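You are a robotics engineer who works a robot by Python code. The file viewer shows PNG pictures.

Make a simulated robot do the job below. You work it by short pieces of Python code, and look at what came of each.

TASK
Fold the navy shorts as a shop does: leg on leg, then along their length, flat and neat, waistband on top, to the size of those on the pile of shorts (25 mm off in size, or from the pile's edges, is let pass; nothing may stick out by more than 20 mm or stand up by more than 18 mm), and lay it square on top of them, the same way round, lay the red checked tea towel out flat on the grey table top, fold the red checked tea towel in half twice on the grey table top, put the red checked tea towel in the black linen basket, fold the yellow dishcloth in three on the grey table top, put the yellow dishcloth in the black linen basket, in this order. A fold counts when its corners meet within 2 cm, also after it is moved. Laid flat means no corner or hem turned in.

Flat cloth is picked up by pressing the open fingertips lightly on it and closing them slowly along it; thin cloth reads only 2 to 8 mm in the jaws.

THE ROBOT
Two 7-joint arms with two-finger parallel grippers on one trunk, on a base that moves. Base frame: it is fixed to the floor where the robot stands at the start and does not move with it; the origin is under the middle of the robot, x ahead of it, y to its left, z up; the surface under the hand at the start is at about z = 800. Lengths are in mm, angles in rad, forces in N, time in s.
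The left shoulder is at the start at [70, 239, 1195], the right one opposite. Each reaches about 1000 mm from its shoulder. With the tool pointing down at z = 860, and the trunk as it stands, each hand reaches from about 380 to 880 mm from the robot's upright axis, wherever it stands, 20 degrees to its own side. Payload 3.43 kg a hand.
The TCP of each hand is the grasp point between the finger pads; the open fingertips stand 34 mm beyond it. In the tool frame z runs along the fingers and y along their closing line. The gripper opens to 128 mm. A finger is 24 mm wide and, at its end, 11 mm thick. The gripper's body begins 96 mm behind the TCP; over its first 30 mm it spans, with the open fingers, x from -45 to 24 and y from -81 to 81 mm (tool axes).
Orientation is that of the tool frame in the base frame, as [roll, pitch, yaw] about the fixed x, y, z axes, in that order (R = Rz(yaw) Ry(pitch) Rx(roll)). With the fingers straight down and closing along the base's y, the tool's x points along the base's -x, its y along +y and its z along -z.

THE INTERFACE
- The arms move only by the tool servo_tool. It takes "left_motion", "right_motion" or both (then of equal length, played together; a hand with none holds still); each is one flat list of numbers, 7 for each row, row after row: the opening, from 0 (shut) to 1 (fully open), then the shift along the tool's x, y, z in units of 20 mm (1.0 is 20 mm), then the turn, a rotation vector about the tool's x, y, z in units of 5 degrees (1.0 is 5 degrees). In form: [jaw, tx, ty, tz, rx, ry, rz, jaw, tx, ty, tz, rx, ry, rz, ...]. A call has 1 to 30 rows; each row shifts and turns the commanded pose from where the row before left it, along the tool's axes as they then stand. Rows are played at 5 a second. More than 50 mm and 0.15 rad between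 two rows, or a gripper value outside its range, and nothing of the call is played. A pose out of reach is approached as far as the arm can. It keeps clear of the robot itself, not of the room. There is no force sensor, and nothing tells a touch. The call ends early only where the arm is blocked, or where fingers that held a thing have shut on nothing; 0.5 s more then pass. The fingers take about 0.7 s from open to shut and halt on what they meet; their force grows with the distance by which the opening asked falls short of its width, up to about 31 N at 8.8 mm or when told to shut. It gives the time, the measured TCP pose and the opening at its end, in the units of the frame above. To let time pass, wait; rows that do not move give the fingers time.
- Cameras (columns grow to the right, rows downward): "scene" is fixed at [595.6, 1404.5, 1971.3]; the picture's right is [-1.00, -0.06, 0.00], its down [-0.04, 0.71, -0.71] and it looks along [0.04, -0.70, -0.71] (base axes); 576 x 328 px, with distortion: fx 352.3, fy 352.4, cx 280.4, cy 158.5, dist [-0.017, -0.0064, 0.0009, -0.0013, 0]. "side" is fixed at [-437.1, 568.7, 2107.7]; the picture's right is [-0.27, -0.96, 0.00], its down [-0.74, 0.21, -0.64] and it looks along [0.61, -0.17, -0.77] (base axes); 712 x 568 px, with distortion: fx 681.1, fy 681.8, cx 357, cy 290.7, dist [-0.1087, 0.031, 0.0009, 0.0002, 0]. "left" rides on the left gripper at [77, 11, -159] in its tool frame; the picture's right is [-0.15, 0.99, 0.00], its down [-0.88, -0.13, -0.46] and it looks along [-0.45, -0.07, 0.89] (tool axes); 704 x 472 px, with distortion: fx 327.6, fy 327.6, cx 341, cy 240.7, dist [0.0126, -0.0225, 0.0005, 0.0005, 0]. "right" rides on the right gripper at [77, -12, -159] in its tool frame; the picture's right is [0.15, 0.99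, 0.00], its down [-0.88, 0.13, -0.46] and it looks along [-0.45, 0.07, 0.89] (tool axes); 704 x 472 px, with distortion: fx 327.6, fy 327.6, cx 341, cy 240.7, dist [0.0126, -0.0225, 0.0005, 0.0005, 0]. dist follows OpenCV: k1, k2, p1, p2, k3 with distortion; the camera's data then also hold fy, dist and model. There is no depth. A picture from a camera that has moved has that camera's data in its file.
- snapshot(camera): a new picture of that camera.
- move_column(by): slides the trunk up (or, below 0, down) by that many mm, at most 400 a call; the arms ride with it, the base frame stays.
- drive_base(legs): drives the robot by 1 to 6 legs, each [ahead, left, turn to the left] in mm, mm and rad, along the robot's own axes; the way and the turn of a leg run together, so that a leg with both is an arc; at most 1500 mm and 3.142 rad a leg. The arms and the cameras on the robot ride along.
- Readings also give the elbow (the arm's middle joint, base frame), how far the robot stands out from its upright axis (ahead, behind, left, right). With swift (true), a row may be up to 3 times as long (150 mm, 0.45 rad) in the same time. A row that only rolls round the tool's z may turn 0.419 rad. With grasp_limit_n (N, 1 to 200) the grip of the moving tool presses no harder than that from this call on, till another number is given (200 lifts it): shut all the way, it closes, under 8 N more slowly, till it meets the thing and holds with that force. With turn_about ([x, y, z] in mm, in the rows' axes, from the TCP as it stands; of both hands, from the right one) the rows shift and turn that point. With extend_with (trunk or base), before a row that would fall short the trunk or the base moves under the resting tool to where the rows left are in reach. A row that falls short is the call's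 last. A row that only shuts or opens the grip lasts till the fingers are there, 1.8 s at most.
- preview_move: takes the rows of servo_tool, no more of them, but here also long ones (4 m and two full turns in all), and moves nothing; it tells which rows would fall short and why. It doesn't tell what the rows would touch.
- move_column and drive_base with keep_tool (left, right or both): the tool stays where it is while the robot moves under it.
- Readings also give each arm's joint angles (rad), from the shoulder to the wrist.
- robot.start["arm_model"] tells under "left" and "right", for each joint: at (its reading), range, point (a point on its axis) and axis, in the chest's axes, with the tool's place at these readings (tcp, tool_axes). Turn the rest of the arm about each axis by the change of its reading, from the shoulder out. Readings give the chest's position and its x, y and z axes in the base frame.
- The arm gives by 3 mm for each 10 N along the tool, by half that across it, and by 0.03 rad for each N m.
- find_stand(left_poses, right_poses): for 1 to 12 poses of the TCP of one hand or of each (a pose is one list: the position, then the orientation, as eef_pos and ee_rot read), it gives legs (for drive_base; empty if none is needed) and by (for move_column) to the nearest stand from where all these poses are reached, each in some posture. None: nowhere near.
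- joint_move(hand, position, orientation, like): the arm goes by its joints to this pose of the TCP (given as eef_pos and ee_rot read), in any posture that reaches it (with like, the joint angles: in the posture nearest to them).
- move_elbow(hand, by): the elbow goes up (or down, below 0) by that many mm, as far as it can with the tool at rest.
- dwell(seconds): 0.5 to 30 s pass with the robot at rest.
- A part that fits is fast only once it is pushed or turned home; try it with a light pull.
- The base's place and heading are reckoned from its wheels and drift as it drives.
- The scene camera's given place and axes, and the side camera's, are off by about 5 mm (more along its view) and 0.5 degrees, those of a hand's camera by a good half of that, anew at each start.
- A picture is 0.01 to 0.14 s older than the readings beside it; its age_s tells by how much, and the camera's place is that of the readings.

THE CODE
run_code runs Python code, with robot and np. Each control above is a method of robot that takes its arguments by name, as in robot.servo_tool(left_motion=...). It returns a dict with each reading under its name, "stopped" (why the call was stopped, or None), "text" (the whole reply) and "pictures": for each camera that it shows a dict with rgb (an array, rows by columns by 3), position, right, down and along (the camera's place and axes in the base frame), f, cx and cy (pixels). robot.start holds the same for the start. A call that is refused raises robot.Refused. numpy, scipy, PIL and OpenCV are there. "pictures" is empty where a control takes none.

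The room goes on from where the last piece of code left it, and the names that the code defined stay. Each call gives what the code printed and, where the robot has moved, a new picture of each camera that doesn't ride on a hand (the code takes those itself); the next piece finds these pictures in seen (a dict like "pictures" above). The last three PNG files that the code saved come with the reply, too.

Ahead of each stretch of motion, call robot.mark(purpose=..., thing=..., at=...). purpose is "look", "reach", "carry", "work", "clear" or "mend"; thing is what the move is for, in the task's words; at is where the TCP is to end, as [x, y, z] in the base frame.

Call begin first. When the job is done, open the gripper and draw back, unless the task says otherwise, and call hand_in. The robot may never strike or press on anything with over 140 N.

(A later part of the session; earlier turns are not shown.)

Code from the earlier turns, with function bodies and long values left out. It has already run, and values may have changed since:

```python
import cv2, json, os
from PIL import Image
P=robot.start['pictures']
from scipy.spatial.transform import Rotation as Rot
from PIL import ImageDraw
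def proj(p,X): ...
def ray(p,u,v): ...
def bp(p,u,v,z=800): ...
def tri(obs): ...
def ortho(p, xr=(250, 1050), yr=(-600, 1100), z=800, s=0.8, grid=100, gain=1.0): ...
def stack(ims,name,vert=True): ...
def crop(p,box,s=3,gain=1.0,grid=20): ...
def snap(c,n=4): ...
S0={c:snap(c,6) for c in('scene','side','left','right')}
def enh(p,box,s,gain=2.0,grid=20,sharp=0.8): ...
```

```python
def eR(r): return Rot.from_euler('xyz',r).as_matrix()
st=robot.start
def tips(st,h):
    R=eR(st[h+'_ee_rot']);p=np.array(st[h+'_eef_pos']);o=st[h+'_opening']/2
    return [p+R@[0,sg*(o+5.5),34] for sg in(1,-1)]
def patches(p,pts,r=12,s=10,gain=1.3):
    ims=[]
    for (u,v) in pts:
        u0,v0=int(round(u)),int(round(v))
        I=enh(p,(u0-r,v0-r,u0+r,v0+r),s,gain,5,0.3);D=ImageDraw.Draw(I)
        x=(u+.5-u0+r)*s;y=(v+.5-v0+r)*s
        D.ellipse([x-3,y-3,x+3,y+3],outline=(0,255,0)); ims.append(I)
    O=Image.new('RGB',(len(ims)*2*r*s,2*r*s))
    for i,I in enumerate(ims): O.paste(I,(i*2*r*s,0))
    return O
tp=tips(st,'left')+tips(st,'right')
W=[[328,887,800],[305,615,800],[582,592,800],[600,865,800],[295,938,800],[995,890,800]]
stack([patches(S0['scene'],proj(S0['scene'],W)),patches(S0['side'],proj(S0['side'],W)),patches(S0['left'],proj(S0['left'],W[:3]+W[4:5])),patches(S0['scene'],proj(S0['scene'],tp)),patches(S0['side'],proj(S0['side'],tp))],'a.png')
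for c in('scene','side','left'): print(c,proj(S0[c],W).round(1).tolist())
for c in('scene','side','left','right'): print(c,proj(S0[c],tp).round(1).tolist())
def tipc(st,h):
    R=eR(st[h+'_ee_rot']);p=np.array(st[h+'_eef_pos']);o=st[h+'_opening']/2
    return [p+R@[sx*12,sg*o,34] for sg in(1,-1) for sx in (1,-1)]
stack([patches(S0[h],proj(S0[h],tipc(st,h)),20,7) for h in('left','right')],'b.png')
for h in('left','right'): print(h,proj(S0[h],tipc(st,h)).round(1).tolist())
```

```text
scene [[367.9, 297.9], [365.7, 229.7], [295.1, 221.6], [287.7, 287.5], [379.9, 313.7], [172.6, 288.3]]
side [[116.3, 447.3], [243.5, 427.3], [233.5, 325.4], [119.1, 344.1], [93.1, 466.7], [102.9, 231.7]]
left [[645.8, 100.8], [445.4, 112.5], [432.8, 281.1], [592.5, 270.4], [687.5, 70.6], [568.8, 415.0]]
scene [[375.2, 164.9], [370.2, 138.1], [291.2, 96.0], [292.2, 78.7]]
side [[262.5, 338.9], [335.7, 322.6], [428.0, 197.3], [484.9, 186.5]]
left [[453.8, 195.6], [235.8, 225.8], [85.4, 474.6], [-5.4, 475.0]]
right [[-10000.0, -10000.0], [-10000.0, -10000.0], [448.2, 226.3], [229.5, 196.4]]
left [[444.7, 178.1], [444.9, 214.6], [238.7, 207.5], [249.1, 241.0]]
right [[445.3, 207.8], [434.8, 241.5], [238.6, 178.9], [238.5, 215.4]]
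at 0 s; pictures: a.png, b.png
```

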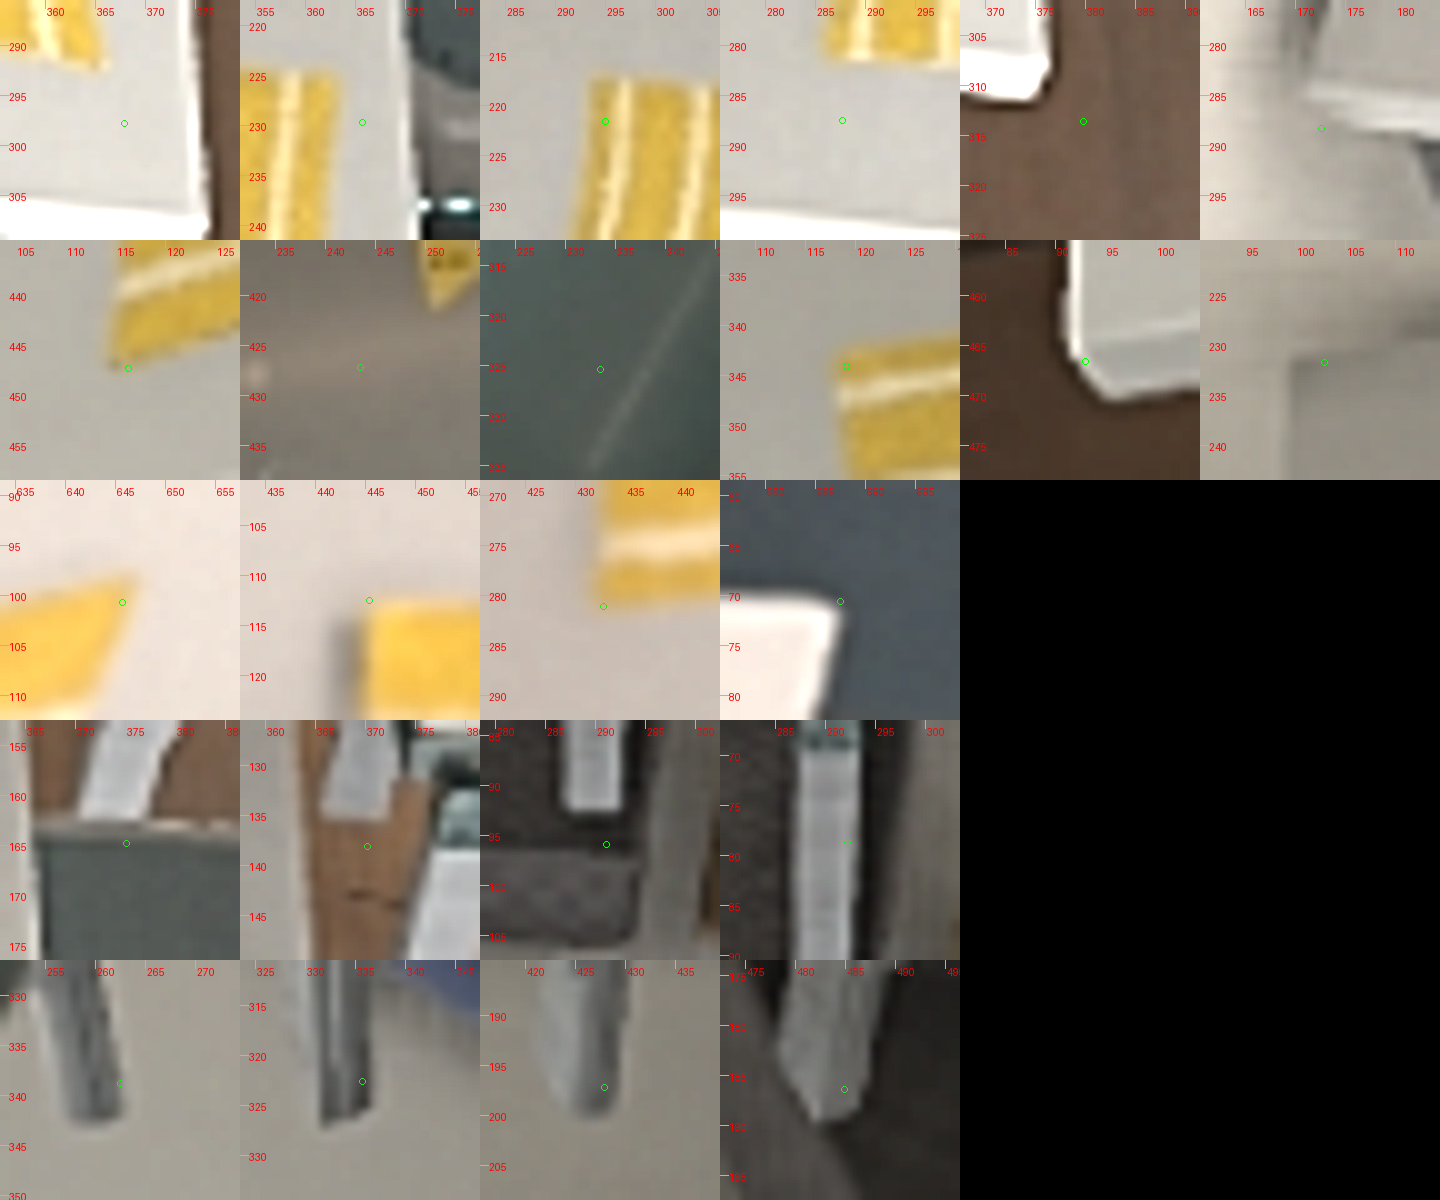

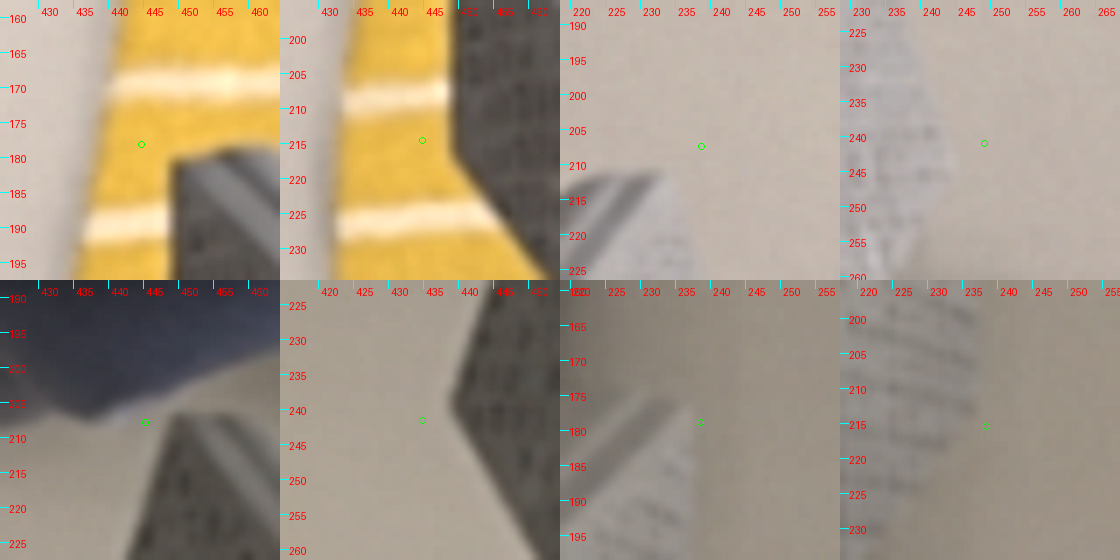

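```python
from scipy.optimize import least_squares
def corr(p,c):
    # c: 3 shift in camera axes (mm), 3 rotvec in camera axes (deg)
    A=np.stack([p['right'],p['down'],p['along']],1)
    U,_,Vt=np.linalg.svd(A);A=U@Vt
    q=dict(p);q['position']=p['position']+A@c[:3]
    B=A@Rot.from_rotvec(np.radians(c[3:])).as_matrix()
    q['right'],q['down'],q['along']=B[:,0],B[:,1],B[:,2];return q
RAW0=S0
cams=['scene','side','left','right']
obsT=[ # table points: (init, dz, [(cam,u,v)])
([328,887],1.5,[('scene',366.3,292.6),('side',114.2,447.3),('left',647.3,98.2)]),
([305,615],3,[('scene',363.2,224.6),('left',445.0,112.6)]),
([582,592],2,[('scene',293.7,217.2),('left',432.0,281.6)]),
([600,865],1.5,[('scene',286.3,281.4),('side',117.9,342.4)]),
([295,938],0,[('scene',376.3,307.7),('side',91.7,465.0),('left',687.6,70.3)]),
([995,890],0,[('scene',171.5,284.5),('side',99.3,231.4)]),
]
obsF=[ # free points
([460,170,805],[('right',471.0,15.0),('side',416.3,321.0)]),
([510,310,805],[('left',262.5,271.5),('side',353.5,319.7),('scene',308.5,165.0),('right',571,82.5)]),
([560,-140,810],[('right',204.0,68.0),('scene',300.3,104.5),('side',516.3,266.5)]),
([545,-145,835],[('right',199.5,56.5),('scene',302.5,102.5),('side',519.5,265.8)]),
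([680,275,805],[('right',494.5,209.5),('scene',271.5,156.0)]),
]
tipobs=[('left',1,'scene',374.0,162.3),('left',-1,'scene',369.0,135.0),('right',1,'scene',289.7,92.0),('left',1,'side',260.2,340.2),('left',-1,'side',334.0,324.0),('right',1,'side',426.3,198.3),('right',-1,'side',483.5,187.5)]
hobs={'left':[(449,180),(449,217),(233.5,211),(244.5,245)],'right':[(449.5,206.5),(438.5,239),(237,176),(237,213)]}
def res(x):
    C={c:corr(RAW0[c],x[6*i:6*i+6]) for i,c in enumerate(cams)}
    zt,dg=x[24],x[25];r=[]
    for i,c in enumerate(cams):
        sg=[4,4,7,.5,.5,.5] if i<2 else [2.5,2.5,3.5,.3,.3,.3]
        r+=list(x[6*i:6*i+6]/sg)
    r+=[(zt-800)/10,(dg-1)/1.5];k=26
    for X,dz,ob in obsT:
        for c,u,v in ob: r+=list((proj(C[c],[x[k],x[k+1],zt+dz])-[u,v])/.6)
        k+=2
    for X,ob in obsF:
        for c,u,v in ob: r+=list((proj(C[c],x[k:k+3])-[u,v])/1.0)
        k+=3
    for h,sg,c,u,v in tipobs:
        X=np.array(st[h+'_eef_pos'])+eR(st[h+'_ee_rot'])@[0,sg*(64.1+dg+5.5),34]
        r+=list((proj(C[c],X)-[u,v])/.8)
    for h in hobs:
        Xs=[np.array(st[h+'_eef_pos'])+eR(st[h+'_ee_rot'])@[sx*12,sg*(64.1+dg),34] for sg in(1,-1) for sx in(1,-1)]
        r+=list(((proj(C[h],Xs)-hobs[h])/1.0).ravel())
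    return np.array(r)
x0=np.r_[np.zeros(24),800,1,np.ravel([o[0] for o in obsT]),np.ravel([o[0] for o in obsF])]
sol=least_squares(res,x0,loss='soft_l1');x=sol.x
np.set_printoptions(suppress=True,precision=2,linewidth=160)
print(x[:24].reshape(4,6),x[24:26],x[26:38].reshape(-1,2),x[38:].reshape(-1,3));print(sol.fun)
print(np.sqrt(np.diag(np.linalg.inv(sol.jac.T@sol.jac)))[24:26])
CC={c:x[6*i:6*i+6].copy() for i,c in enumerate(cams)}
```

```text
[[-1.01  0.49  1.04 -0.55  0.35 -0.25]
 [-0.34 -3.75  3.62 -0.09  0.19 -0.26]
 [-0.2  -3.18  3.95 -0.3   0.14  0.11]
 [-0.22  0.55  0.49 -0.25 -0.17  0.05]] [803.21   1.51] [[325.03 882.68]
 [305.25 612.38]
 [578.75 589.75]
 [598.19 859.3 ]
 [295.85 932.49]
 [989.49 892.13]] [[ 467.75  160.57  812.06]
 [ 515.26  305.35  806.41]
 [ 563.1  -136.1   816.29]
 [ 551.44 -135.1   831.46]
 [ 686.66  266.29  815.39]]
[-0.25  0.12  0.15 -1.1   0.7  -0.49 -0.08 -0.94  0.52 -0.17  0.37 -0.53 -0.08 -1.27  1.13 -0.99  0.48  0.37 -0.09  0.22  0.14 -0.84 -0.55  0.16  0.32  0.34
 -0.28 -0.38  0.27 -0.27  0.36 -0.16  0.41  0.61 -0.14  0.13  0.13 -0.42  0.15  0.05 -0.61  0.24  0.26  0.47  0.53  0.12 -0.12  0.21 -0.17  0.26 -0.    0.02
  0.01  0.    0.3   0.29  1.36  0.33  0.05  0.57  0.26  0.5   1.02  0.39  0.    0.09 -0.22  0.03  0.14 -0.34 -0.63  0.32 -0.32  0.05  0.25 -0.42 -1.21  0.45
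 -0.06  0.21  0.89  0.23 -0.9  -0.29 -0.77 -0.3  -0.21  0.74 -1.27 -0.59  0.29 -0.8  -0.53 -0.26  0.89 -0.25 -0.15 -0.09 -0.24 -0.03  0.13 -0.22  0.11 -0.26
 -0.17 -0.85  0.09  0.49  0.07  0.1   0.13 -0.15]
[2.6  0.54]
at 0 s; pictures: none, as the robot has not moved
```

```python
ZT=803.
_snap=snap
def snap(c,n=3):
    return corr(_snap(c,n),CC[c])
S0={c:corr(RAW0[c],CC[c]) for c in cams}
for uv in[(497,190),(527,230),(470,130),(575,228)]: print('cabinet foot',bp(S0['scene'],*uv,0))
for uv in[(34,466),(30,560)]: print('blue',bp(S0['side'],*uv,750),bp(S0['side'],*uv,450))
print('far corners',bp(S0['scene'],358.3,65,ZT))
print('basket near rim',tri([(S0['right'],203,101),(S0['side'],507,241),(S0['scene'],294.5,96.5)]))
print('A hem r',tri([(S0['right'],430,43),(S0['side'],426,309)]))
print('A hem l',tri([(S0['right'],492,28),(S0['side'],402,318)]))
print('slit end',tri([(S0['right'],606,117),(S0['side'],349,288),(S0['left'],257,319)]))
print('corner E',tri([(S0['left'],241,288.5),(S0['side'],364,306),(S0['scene'],307.5,155)]))
print('lump',tri([(S0['right'],438,207),(S0['side'],392,242)]))
AM=robot.start['arm_model']
def fk(h,q):
    m=AM[h];R=np.eye(3);t=np.zeros(3);pts=[];axs=[]
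    for i in range(7):
        a=np.array(m['axis'][i]);a/=np.linalg.norm(a);p=np.array(m['point'][i])
        pts.append(R@p+t);axs.append(R@a)
        Ri=Rot.from_rotvec(a*(q[i]-m['at'][i])).as_matrix()
        t=t+R@(p-Ri@p);R=R@Ri
    return R@np.array(m['tcp'])+t,R@np.array(m['tool_axes']).T,np.array(pts),np.array(axs)
for h in('left','right'):
    p,R,pts,_=fk(h,st[h+'_joint angles']);print(p+st['chest position'],np.linalg.norm(np.diff(pts,axis=0),axis=1))
stack([ortho(S0['scene'],(200,620),(-700,0),831,2,50,1.3),ortho(S0['side'],(400,620),(-700,0),831,2,50,1.3),ortho(S0['right'],(450,620),(-700,0),831,2,50,1.3)],'a.png')
```

```text
cabinet foot [-909.3  -293.73    0.  ]
cabinet foot [-984.57   43.69    0.  ]
cabinet foot [-925.07 -959.17    0.  ]
cabinet foot [-1324.59    10.89    -0.  ]
blue [ 354.78 1072.74  750.  ] [ 528.68 1184.39  450.  ]
blue [ 145.55 1079.84  750.  ] [ 273.2  1193.06  450.  ]
far corners [ 204.34 -584.39  803.  ]
basket near rim (array([ 594.72, -113.27,  882.81]), [array([0.4, 3.7]), array([0. , 0.8]), array([ 0.4, -0.2])])
A hem r (array([501.06, 125.21, 805.47]), [array([1.2, 1.4]), array([0.8, 0.3])])
A hem l (array([479.82, 190.76, 816.5 ]), [array([3.1, 4. ]), array([2.2, 1. ])])
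slit end (array([546.7 , 306.67, 888.92]), [array([0.9, 1.4]), array([0.7, 0.5]), array([ 0.2, -0. ])])
corner E (array([524.62, 275.22, 839.43]), [array([0.7, 1.8]), array([1. , 0.1]), array([0.4, 0.5])])
lump (array([672.87, 163.2 , 877.7 ]), [array([0.1, 0.2]), array([0.1, 0.1])])
[ 309.75  468.36 1125.84] [ 76.2  128.47 301.66 112.57 228.83  55.  ]
[ 616.13   35.88 1099.09] [ 76.1  128.54 301.68 112.5  228.89  54.9 ]
at 0 s; pictures: a.png
```

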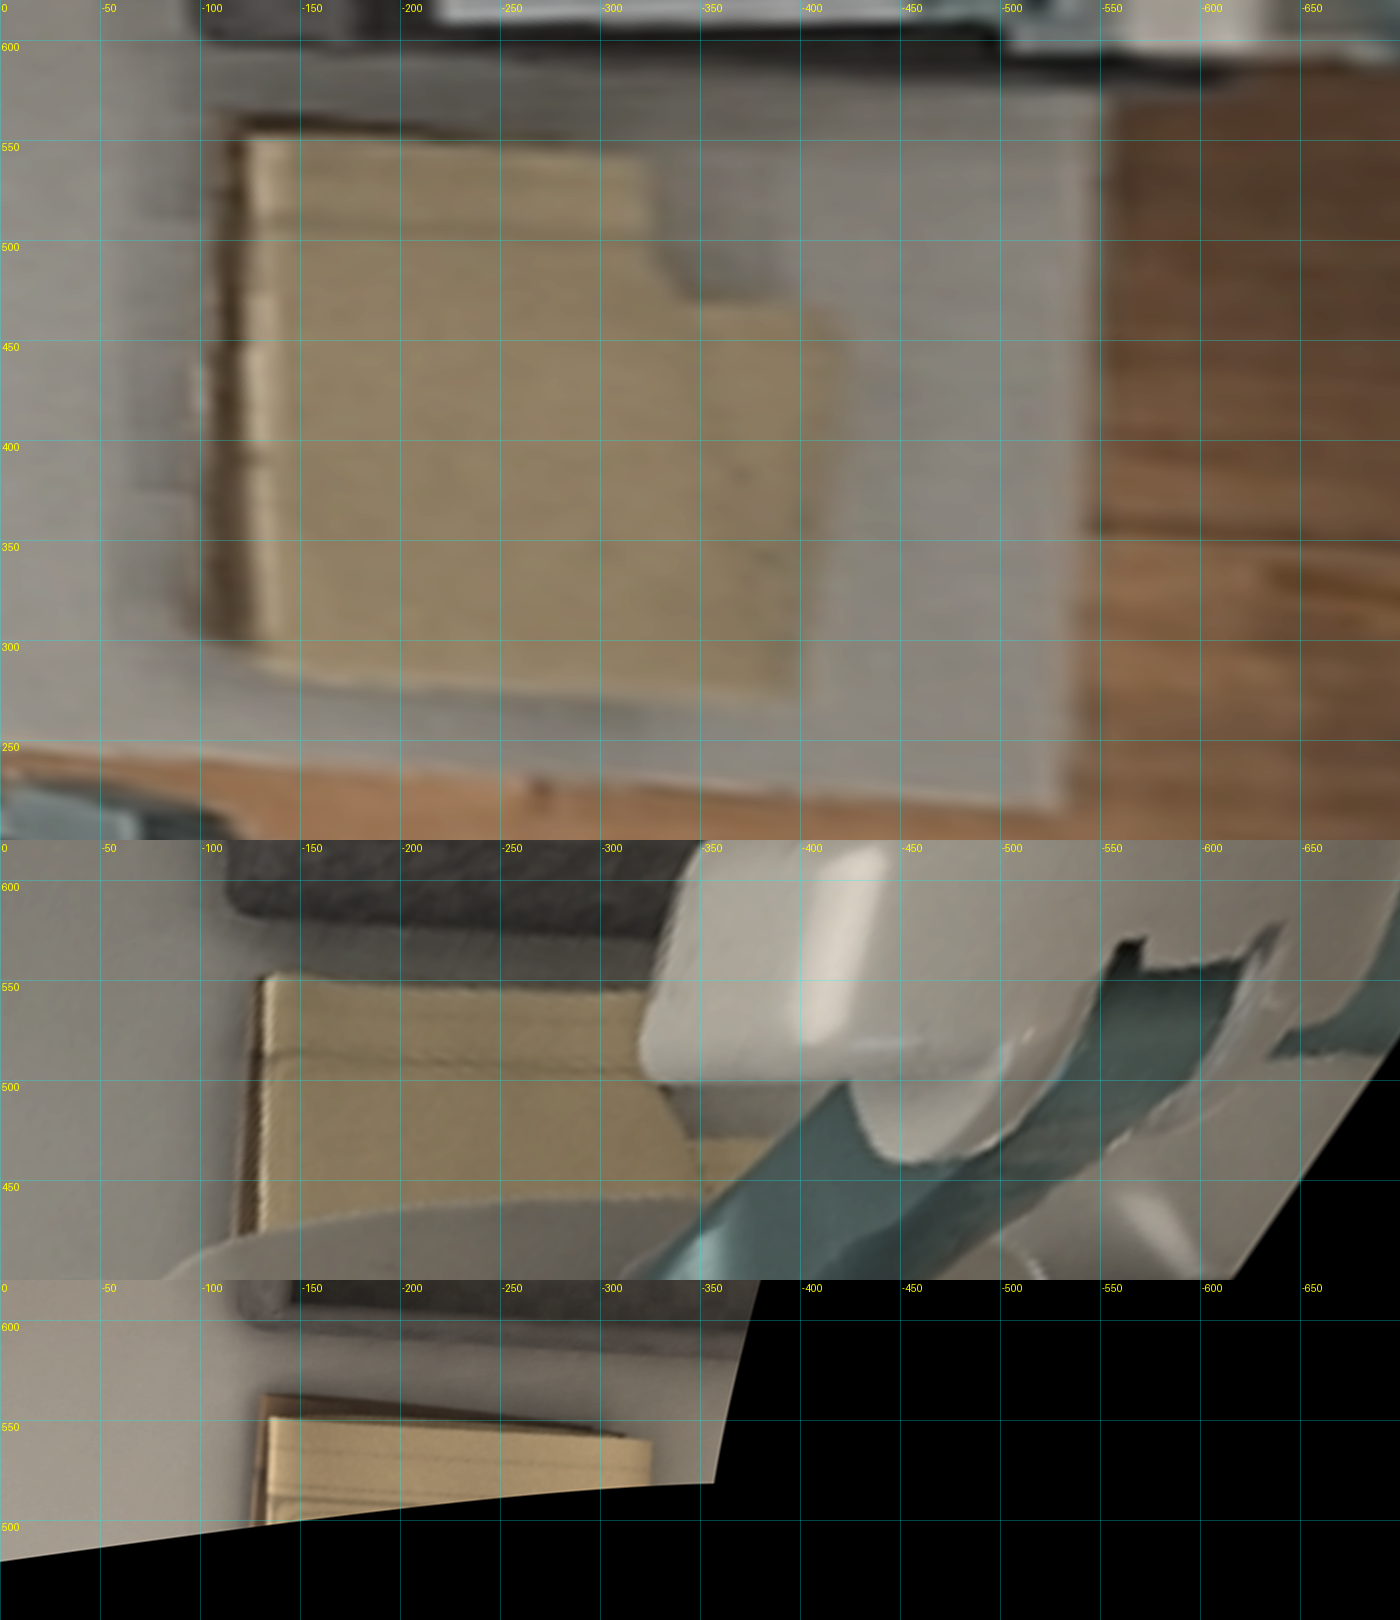

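```python
from scipy.interpolate import PchipInterpolator, CubicSpline
R0=np.diag([-1.,1,-1])
def sR(s):  # state: x,y,z,yaw,tiltx,tilty (deg; fingers lean toward +x/+y), jaw mm
    return Rot.from_rotvec(np.radians([s[5],-s[4],0])).as_matrix()@Rot.from_euler('z',s[3],degrees=True).as_matrix()@R0
def tostate(p,R,jaw,yaw0):
    z=R[:,2];a=np.degrees(np.arccos(np.clip(-z[2],-1,1)));n=np.hypot(z[0],z[1])
    t=z[:2]/n*a if n>1e-9 else np.zeros(2)
    M=Rot.from_rotvec(np.radians([t[1],-t[0],0])).as_matrix().T@R@R0
    yaw=np.degrees(np.arctan2(M[1,0],M[0,0]));yaw+=360*round((yaw0-yaw)/360)
    return np.r_[p,yaw,t,jaw]
ST=dict(robot.start)
CMD={h:tostate(ST[h+'_eef_pos'],eR(ST[h+'_ee_rot']),128,0) for h in('left','right')}
def meas(h): return tostate(ST[h+'_eef_pos'],eR(ST[h+'_ee_rot']),ST[h+'_opening'],CMD[h][3])
def rows_of(S):
    out=[]
    for a,b in zip(S[:-1],S[1:]):
        Ra,Rb=sR(a),sR(b)
        out+=[float(np.clip(b[6]/128,0,1))]+list(Ra.T@(b[:3]-a[:3])/20)+list(np.degrees(Rot.from_matrix(Ra.T@Rb).as_rotvec())/5)
    return [float(v) for v in out]
def plan(keys,v=200,w=40,ease=True):
    # keys: {hand:[state,...]} same count; v (mm/s) one value or one per segment
    hs=list(keys);K={h:np.array([CMD[h]]+[np.array(k,float) for k in keys[h]]) for h in hs}
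    n=len(K[hs[0]])-1;vs=np.broadcast_to(v,n)
    T=[max(max(np.linalg.norm(K[h][i+1,:3]-K[h][i,:3])/vs[i],np.degrees(Rot.from_matrix(sR(K[h][i]).T@sR(K[h][i+1])).magnitude())/w,abs(K[h][i+1,3]-K[h][i,3])/w,.05) for h in hs) for i in range(n)]
    t=np.r_[0,np.cumsum(T)];F={h:PchipInterpolator(t,K[h]) for h in hs}
    N=max(1,int(np.ceil(t[-1]*5))+(1 if ease else 0))
    while True:
        if ease and N>=4:
            sp=np.ones(N);sp[0]=.5;sp[-1]=.4
            if N>=8: sp[1]=.85;sp[-2]=.8
        else: sp=np.ones(N)
        u=np.r_[0,np.cumsum(sp)]/sp.sum()*t[-1]
        S={h:F[h](u) for h in hs};ok=True
        for h in hs:
            r=np.array(rows_of(S[h])).reshape(-1,7)
            if np.linalg.norm(r[:,1:4],axis=1).max()*20>LIM[0] or np.radians(np.linalg.norm(r[:,4:],axis=1).max()*5)>LIM[1]: ok=False
        if ok: return S
        N+=1
LIM=[49,.147]
def status():
    for h in('left','right'):
        m=meas(h);print(h,'meas',m.round(1),'err',(m-CMD[h])[:6].round(1),'q',np.round(ST[h+'_joint angles'],2),'elb',ST[h+'_elbow'])
    print('t',ST['time'],'chest',ST['chest position'],'base',ST['robot x, y, heading'])
def upd(r):
    ST.update({k:v for k,v in r.items() if k!='pictures'})
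    if r['stopped']: print('STOPPED',r['stopped'],'|',r['text'][:500])
def play(S,quiet=False,**kw):
    hs=list(S);N=len(S[hs[0]])-1;i=0
    nch=int(np.ceil(N/30));L=int(np.ceil(N/nch))
    while i<N:
        j=min(N,i+L)
        r=robot.servo_tool(**{h+'_motion':rows_of(S[h][i:j+1]) for h in hs},**kw);upd(r)
        for h in hs: CMD[h]=np.array(S[h][j],float)
        extra=r['text'].split('time:')[0].strip()
        if extra: print('NOTE',extra[:600])
        if r['stopped']:
            status()
            for h in hs:
                m=meas(h);m[6]=CMD[h][6];CMD[h]=m
            raise RuntimeError('stopped')
        i=j
    if not quiet: status()
    return r
def prev(S):
    hs=list(S);N=len(S[hs[0]])-1
    idx=np.unique(np.round(np.linspace(0,N,min(N,30)+1)).astype(int))
    r=robot.preview_move(**{h+'_motion':rows_of(S[h][idx]) for h in hs});print('preview',N,'rows:',r['text'][:900]);return r
def go(left=None,right=None,v=200,w=40,quiet=False,dry=False,**kw):
    keys={h:k for h,k in(('left',left),('right',right)) if k is not None}
    S=plan(keys,v,w)
    if dry: return prev(S)
    return play(S,quiet,**kw)
print(CMD)
go(left=[[560,400,1090,90,0,0,128],[710,300,990,180,0,0,128]],dry=True)
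```

```text
{'left': array([ 312.8 ,  470.4 , 1121.8 ,   -0.02,   -0.  ,   -0.09,  128.  ]), 'right': array([ 619.4 ,   37.5 , 1094.5 ,   -0.09,   -0.  ,   -0.09,  128.  ])}
preview 24 rows: left hand would fall short: row 24 (row 24: joint 1, 2 at its end (1 is at the shoulder); short by 4.0 mm and 0.017 rad; another posture of the arm reaches the last pose; with extend_with the robot looks for a place from which the rows are in reach)
at 0 s; pictures: scene, side
```

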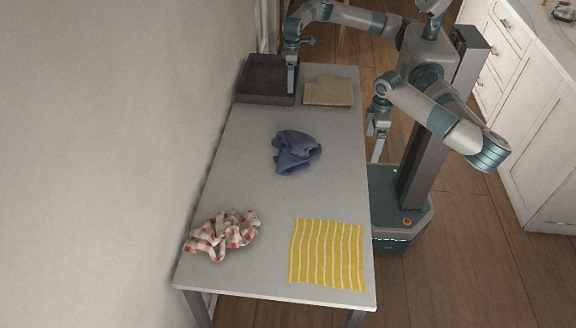

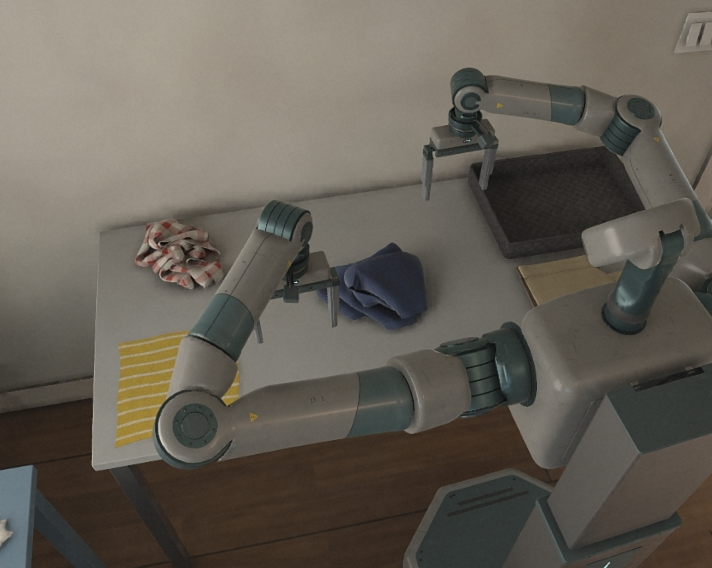

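```python
def chest(dz=0,base=None):
    c=np.array(ST['chest position'],float)+[0,0,dz];A=np.array(ST['chest axes']).T
    return c,A
def fkw(h,q,ch=None):
    c,A=ch or chest();p,R,pts,ax=fk(h,q);return c+A@p,A@R,c+pts@A.T,ax@A.T
def ik(h,s,q0,ch=None,elz=None,wq=0.02):
    rg=np.array(AM[h]['range']);Rt=sR(s);q0=np.clip(q0,rg[:,0]+.021,rg[:,1]-.021)
    def f(q):
        p,R,pts,_=fkw(h,q,ch)
        r=np.r_[(p-s[:3])/10,Rot.from_matrix(Rt.T@R).as_rotvec()*20,wq*(q-q0)]
        return np.r_[r,(pts[3,2]-elz)/1000] if elz else r
    o=least_squares(f,q0,bounds=(rg[:,0]+.02,rg[:,1]-.02),xtol=1e-4,ftol=1e-6)
    return o.x,np.linalg.norm(o.fun[:3])*10,np.linalg.norm(o.fun[3:6])/20,fkw(h,o.x,ch)[2][3]
print(fkw('left',ST['left_joint angles'])[0],fkw('right',ST['right_joint angles'])[0])
s=np.array([710,300,990,180,0,0,128.])
for ez in(1100,1150,1200,1250,1300):
    print(ez,ik('left',s,np.array([1.4,.6,-1.3,1.3,-1.3,1.6,.3]),elz=ez))
s2=np.array([680,285,837,180,0,0,128.])
for ez in(1100,1150,1200,1250,1300):
    print(ez,ik('left',s2,np.array([1.4,.6,-1.3,1.3,-1.3,1.6,.3]),elz=ez))
```

```text
[ 309.53  468.23 1123.93] [ 615.82   35.69 1097.07]
1100 (array([ 1.27,  0.57, -0.89,  1.34, -1.97,  1.98,  0.59]), np.float64(0.00016988011576341678), np.float64(8.737896119662734e-07), array([ 432.96,  450.  , 1102.86]))
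1150 (array([ 1.42,  0.64, -1.19,  1.34, -1.76,  1.81,  0.65]), np.float64(6.485413610123803e-05), np.float64(6.741662026753493e-07), array([ 428.56,  472.06, 1151.13]))
1200 (array([ 1.58,  0.67, -1.49,  1.34, -1.59,  1.65,  0.66]), np.float64(5.6255080572195226e-05), np.float64(6.502477135188134e-07), array([ 425.38,  480.9 , 1199.74]))
1250 (array([ 1.74,  0.66, -1.79,  1.34, -1.41,  1.49,  0.65]), np.float64(9.330503750133324e-05), np.float64(5.790633300680691e-07), array([ 423.31,  478.12, 1248.44]))
1300 (array([ 1.9 ,  0.61, -2.09,  1.34, -1.23,  1.33,  0.61]), np.float64(0.0001438308952739579), np.float64(4.5801491186514504e-07), array([ 422.38,  463.23, 1297.1 ]))
1100 (array([ 1.28,  0.69, -1.42,  1.43, -1.79,  1.51,  0.73]), np.float64(8.281085356219366e-05), np.float64(1.086701227679196e-06), array([ 409.06,  485.67, 1100.24]))
1150 (array([ 1.45,  0.69, -1.71,  1.43, -1.63,  1.35,  0.76]), np.float64(0.00011512312628855835), np.float64(1.1531789194509045e-06), array([ 418.81,  486.05, 1149.02]))
1200 (array([ 1.62,  0.65, -2.  ,  1.43, -1.47,  1.18,  0.75]), np.float64(0.0001584369613155834), np.float64(1.1005222556281412e-06), array([ 429.43,  474.88, 1197.8 ]))
1250 (array([ 1.77,  0.57, -2.29,  1.43, -1.28,  1.  ,  0.71]), np.float64(0.000233208440751214), np.float64(8.445416815683069e-07), array([ 441.02,  450.04, 1246.39]))
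1300 (array([ 1.87,  0.46, -2.55,  1.43, -1.06,  0.84,  0.62]), np.float64(0.013149009354473636), np.float64(6.589794552710867e-05), array([ 451.72,  414.33, 1286.47]))
at 0 s; pictures: none, as the robot has not moved
```

```python
s=np.array([705,295,990,180,0,0,128.])
q1=ik('left',s,np.array([1.4,.6,-1.3,1.3,-1.3,1.6,.3]),elz=1200)[0]
q0=np.array(ST['left_joint angles'])
path=np.array([fkw('left',q0+(q1-q0)*t)[0] for t in np.linspace(0,1,9)]);print(path.round())
def jm(h,s,like):
    s=np.array(s,float)
    r=robot.joint_move(hand=h,position=[float(v) for v in s[:3]],orientation=[float(v) for v in Rot.from_matrix(sR(s)).as_euler('xyz')],like=[float(v) for v in like]);upd(r)
    s[6]=CMD[h][6];CMD[h]=s;status()
if path[:,2].min()>960 and path[:,1].min()>270:
    robot.mark(purpose='reach',thing='navy shorts',at=[705,295,990])
    jm('left',s,q1)
    A1=snap('left',4)
    enh(A1,(100,0,600,350),2.8,1.9).save('a.png')
```

```text
[[ 310.  468. 1124.]
 [ 359.  469. 1099.]
 [ 411.  461. 1073.]
 [ 465.  444. 1046.]
 [ 518.  418. 1021.]
 [ 569.  385. 1001.]
 [ 617.  351.  988.]
 [ 662.  320.  983.]
 [ 705.  295.  990.]]
left meas [705.2 295.4 990.4 180.    0.   -0.3 128.2] err [ 0.2  0.4  0.4  0.   0.  -0.3] q [ 1.57  0.69 -1.47  1.39 -1.59  1.66  0.7 ] elb [422.0, 486.0, 1198.0]
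right meas [ 619.7   37.6 1094.5   -0.1   -0.1   -0.1  128.2] err [ 0.3  0.1  0.   0.  -0.1  0. ] q [ 1.77  0.16 -1.49  1.42 -1.4   1.71 -1.85] elb [489.0, -274.0, 1282.0]
t 5.4 chest [5.9, 1.4, 1194.0] base [-0.5, 3.1, -0.002]
at 5 s; pictures: scene, side, a.png
```

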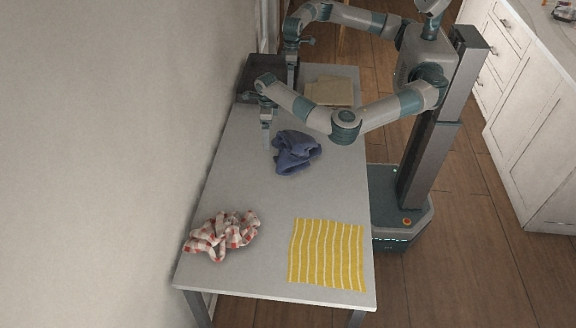

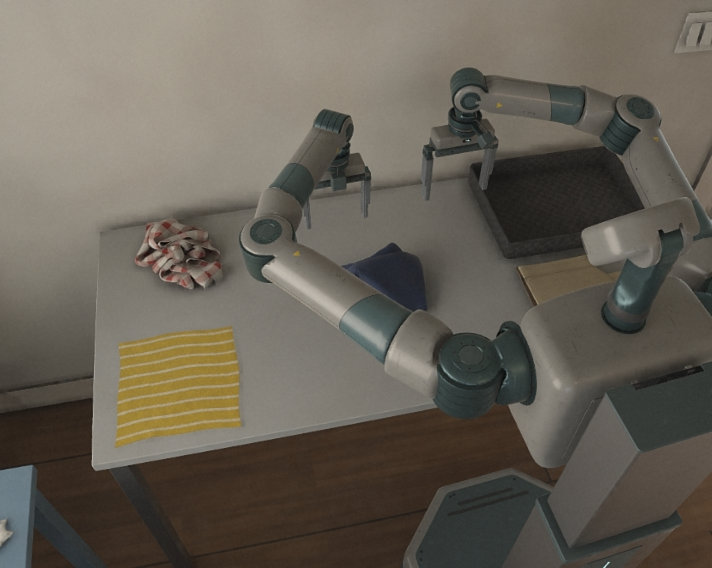

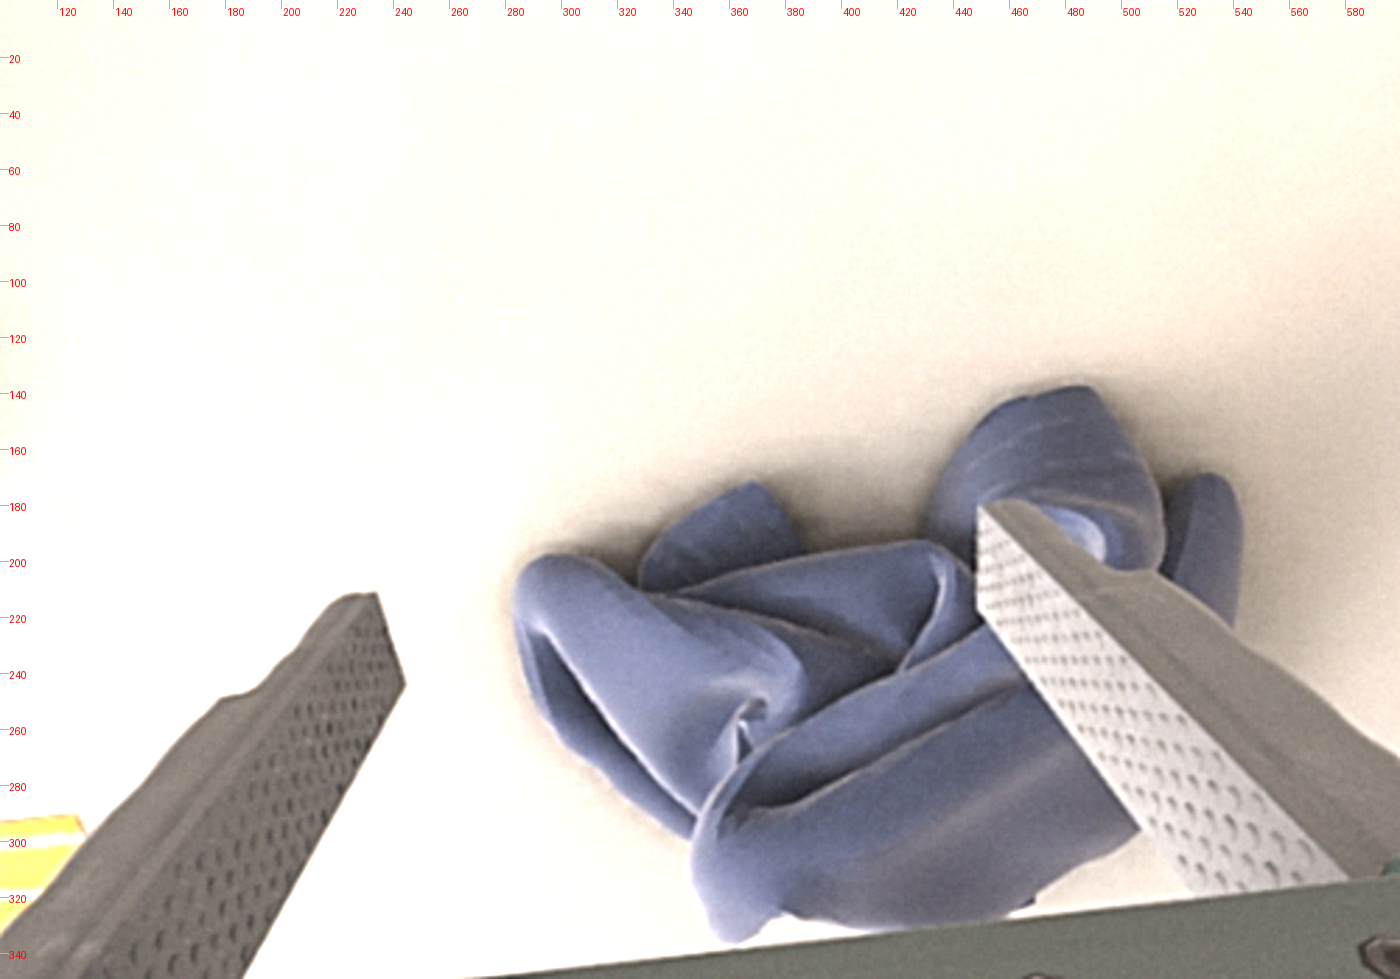

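```python
A1=snap('left',16)
def enh2(p,box,s,lo=20,hi=110,grid=10,sharp=1.0):
    I=crop(p,box,s,1.0,0); a=np.asarray(I).astype(np.float32)
    b=cv2.GaussianBlur(a,(0,0),s*2); a=a+sharp*(a-b)
    a=255*np.clip((a-lo)/(hi-lo),0,1)
    I=Image.fromarray(a.astype(np.uint8));D=ImageDraw.Draw(I,'RGBA')
    for u in range((box[0]//grid+1)*grid,box[2],grid):
        c=(u+.5-box[0])*s; D.line([(c,0),(c,8)],fill=(0,200,0,255)); D.text((c+2,6),str(u),fill=(255,0,0,255))
    for v in range((box[1]//grid+1)*grid,box[3],grid):
        c=(v+.5-box[1])*s; D.line([(0,c),(8,c)],fill=(0,200,0,255)); D.text((9,c-4),str(v),fill=(255,0,0,255))
    return I
enh2(A1,(310,125,555,235),6,20,95).save('a.png')
print(tri([(A1,368.5,171.5),(S0['right'],494.5,209.5),(S0['scene'],271.5,156)]))
print(bp(A1,328,203,805),bp(A1,387,195,805),bp(A1,487,138,805),bp(A1,462,141,805),bp(A1,430,180,805),bp(A1,515,190,805))
enh2(S0['right'],(395,170,580,220),7,20,95).save('b.png')
```

```text
(array([688.73, 266.39, 815.48]), [array([0.4, 0.1]), array([-0.5,  1.6]), array([0.4, 0.2])])
[657.65 314.13 805.  ] [657.04 249.13 805.  ] [701.92 144.61 805.  ] [702.72 169.47 805.  ] [666.85 202.4  805.  ] [641.71 111.56 805.  ]
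at 5 s; pictures: a.png, b.png
```

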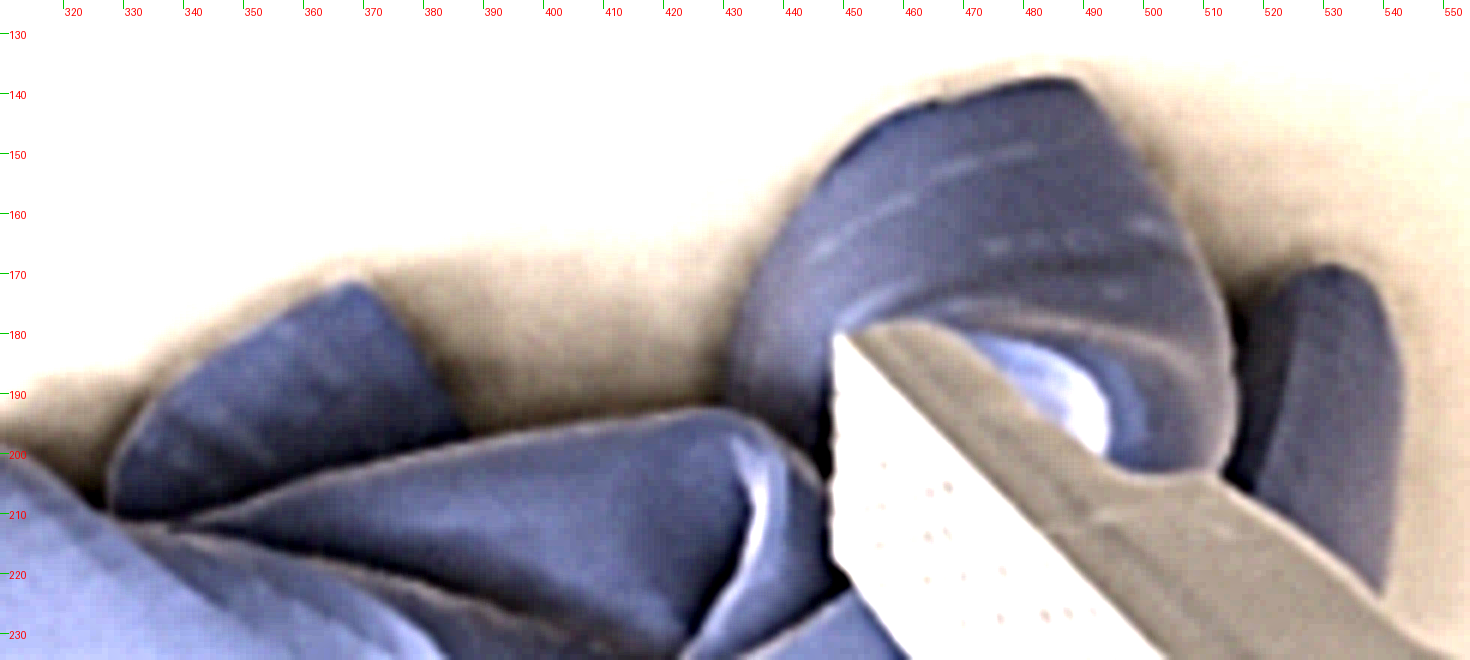

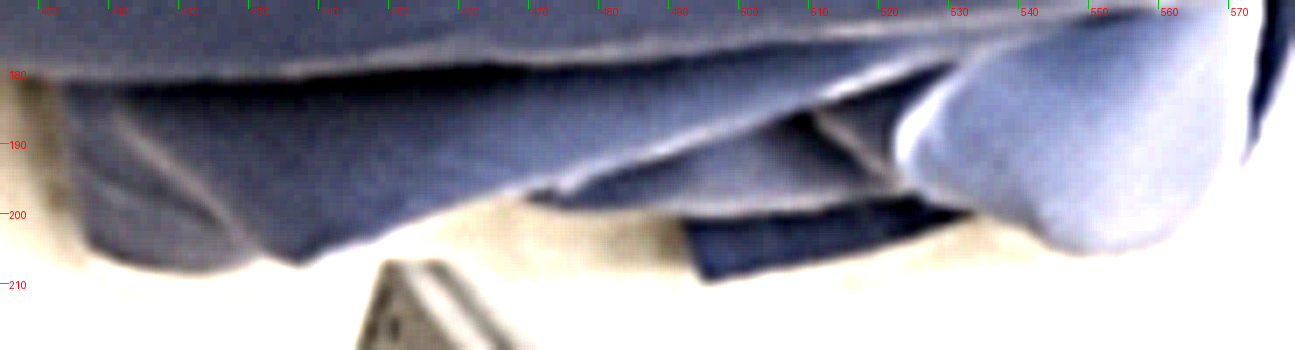

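```python
print('overhang tip',tri([(A1,432,193.5),(S0['right'],471,197.5)]))
print('overhang left',tri([(A1,350,209),(S0['right'],521,198)]))
print('lobe',tri([(A1,300,198),(S0['right'],555,205)]))
print('lump',tri([(A1,485,138),(S0['right'],420,208)]))
ortho(A1,(560,760),(80,400),812,4,20,2.0).save('a.png')
```

```text
overhang tip (array([665.84, 211.93, 845.97]), [array([-1.3,  1.6]), array([-1.3,  0.8])])
overhang left (array([658.93, 289.08, 830.88]), [array([ 1.3, -1.6]), array([ 1.7, -0.6])])
lobe (array([669.13, 344.16, 816.48]), [array([-2.1,  2.8]), array([-3.,  1.])])
lump (array([701.84, 156.15, 819.85]), [array([-3.9,  4.7]), array([-3. ,  2.4])])
at 5 s; pictures: a.png
```

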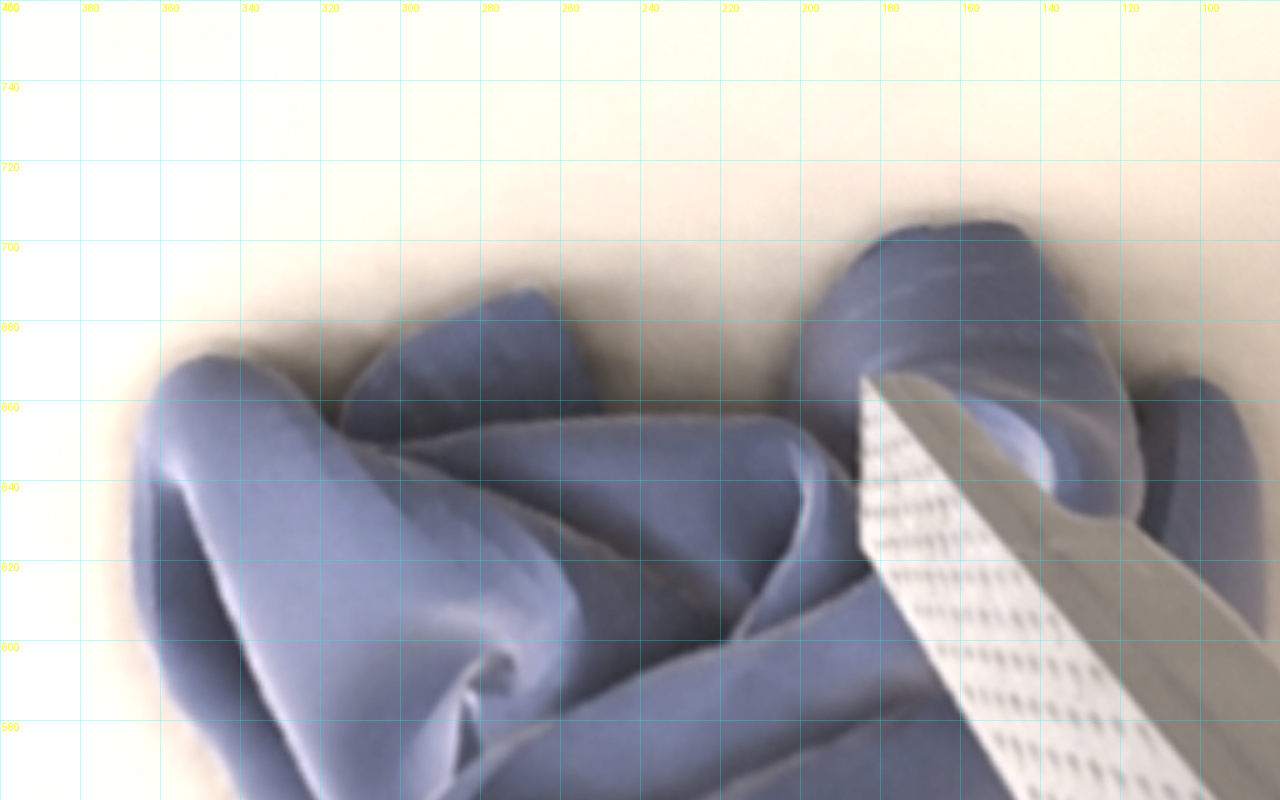

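```python
def TS(x,y,z,yaw,tx=0,ty=0,jaw=0):
    s=np.array([x,y,z,yaw,tx,ty,jaw],float);s[:3]-=34*sR(s)[:,2];return s
def tip(s): return s[:3]+34*sR(s)[:,2]
robot.mark(purpose='reach',thing='navy shorts',at=TS(669,275,806,180,-10)[:3].round().tolist())
go(left=[TS(690,277,870,180,-10,0,62),TS(672,275,815,180,-10,0,56)],v=[150,90])
A2=snap('left',4)
enh(A2,(150,60,560,340),3.2,1.7).save('a.png')
```

```text
left meas [677.4 274.5 848.8 179.8 -10.2  -0.2  55.4] err [-0.5 -0.5  0.3 -0.2 -0.2 -0.2] q [ 1.39  0.61 -1.55  1.28 -1.58  1.58  0.67] elb [433.9, 458.0, 1130.0]
right meas [ 619.7   37.5 1094.5   -0.1   -0.1   -0.1  128.2] err [ 0.3  0.   0.   0.  -0.1  0. ] q [ 1.77  0.16 -1.49  1.42 -1.4   1.71 -1.85] elb [489.0, -274.0, 1283.0]
t 7.4 chest [5.9, 1.3, 1195.3] base [-0.5, 3.1, -0.002]
at 7 s; pictures: scene, side, a.png
```

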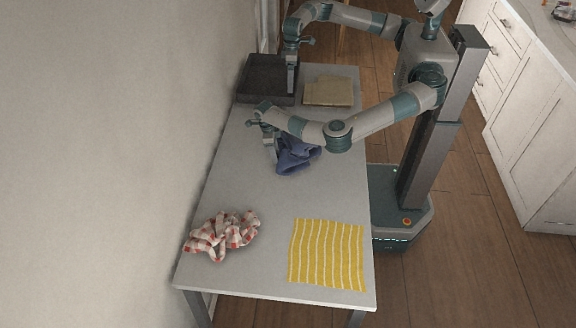

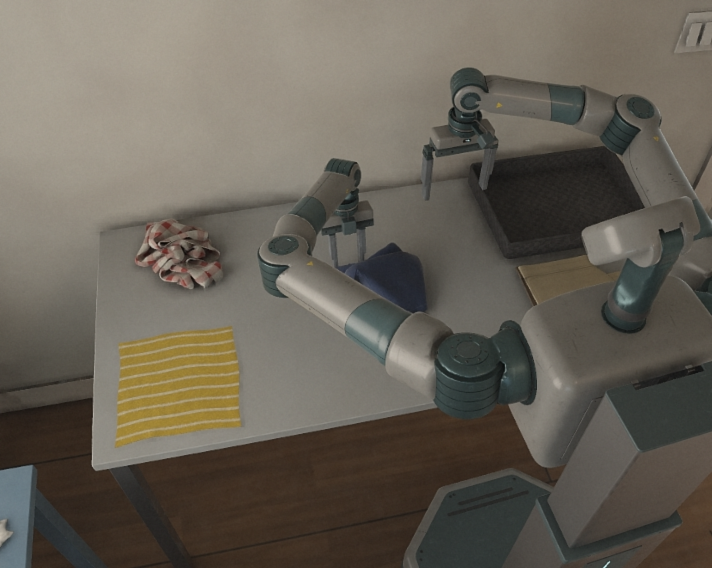

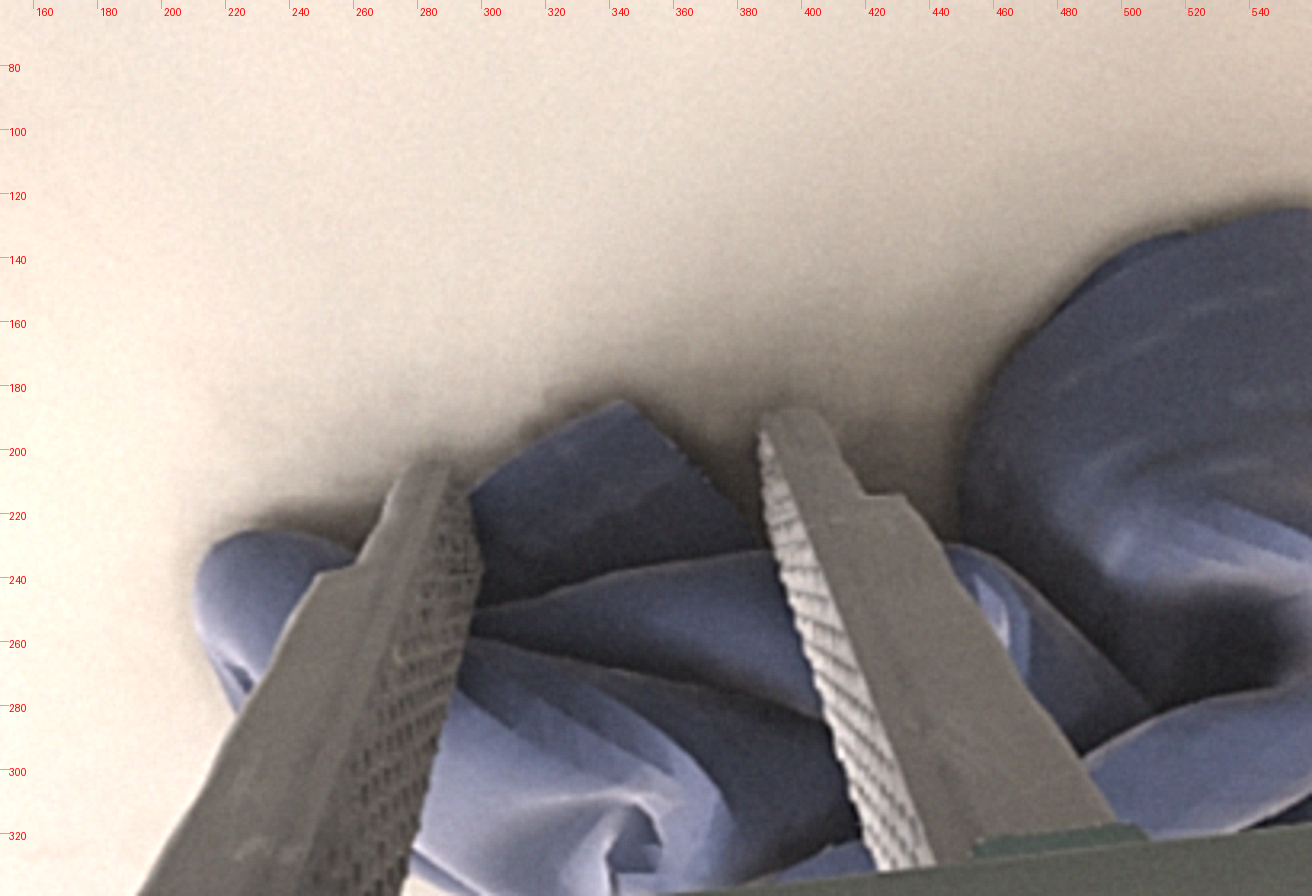

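```python
go(left=[TS(667,276,803.5,180,-10,0,56)],v=25)
def jaws(left=None,right=None,n=8,hold=2,dz=0,quiet=False,**kw):
    S={}
    for h,j in(('left',left),('right',right)):
        if j is None: continue
        a=CMD[h].copy();b=a.copy();b[6]=j;b[2]+=dz
        S[h]=np.array([a+(b-a)*t for t in list(np.linspace(0,1,n+1))+[1]*hold])
    return play(S,quiet,**kw)
```

```text
left meas [672.9 275.5 837.4 179.8 -10.2  -0.1  55.4] err [-0.  -0.5  0.4 -0.2 -0.2 -0.1] q [ 1.38  0.62 -1.56  1.3  -1.59  1.57  0.68] elb [431.0, 461.0, 1124.0]
right meas [ 619.8   37.6 1094.4   -0.1   -0.1   -0.1  128.2] err [ 0.4  0.1 -0.1  0.  -0.1  0. ] q [ 1.77  0.16 -1.49  1.42 -1.4   1.71 -1.85] elb [489.0, -274.0, 1283.0]
t 8.5 chest [5.9, 1.4, 1195.3] base [-0.5, 3.1, -0.002]
at 9 s; pictures: scene, side
```

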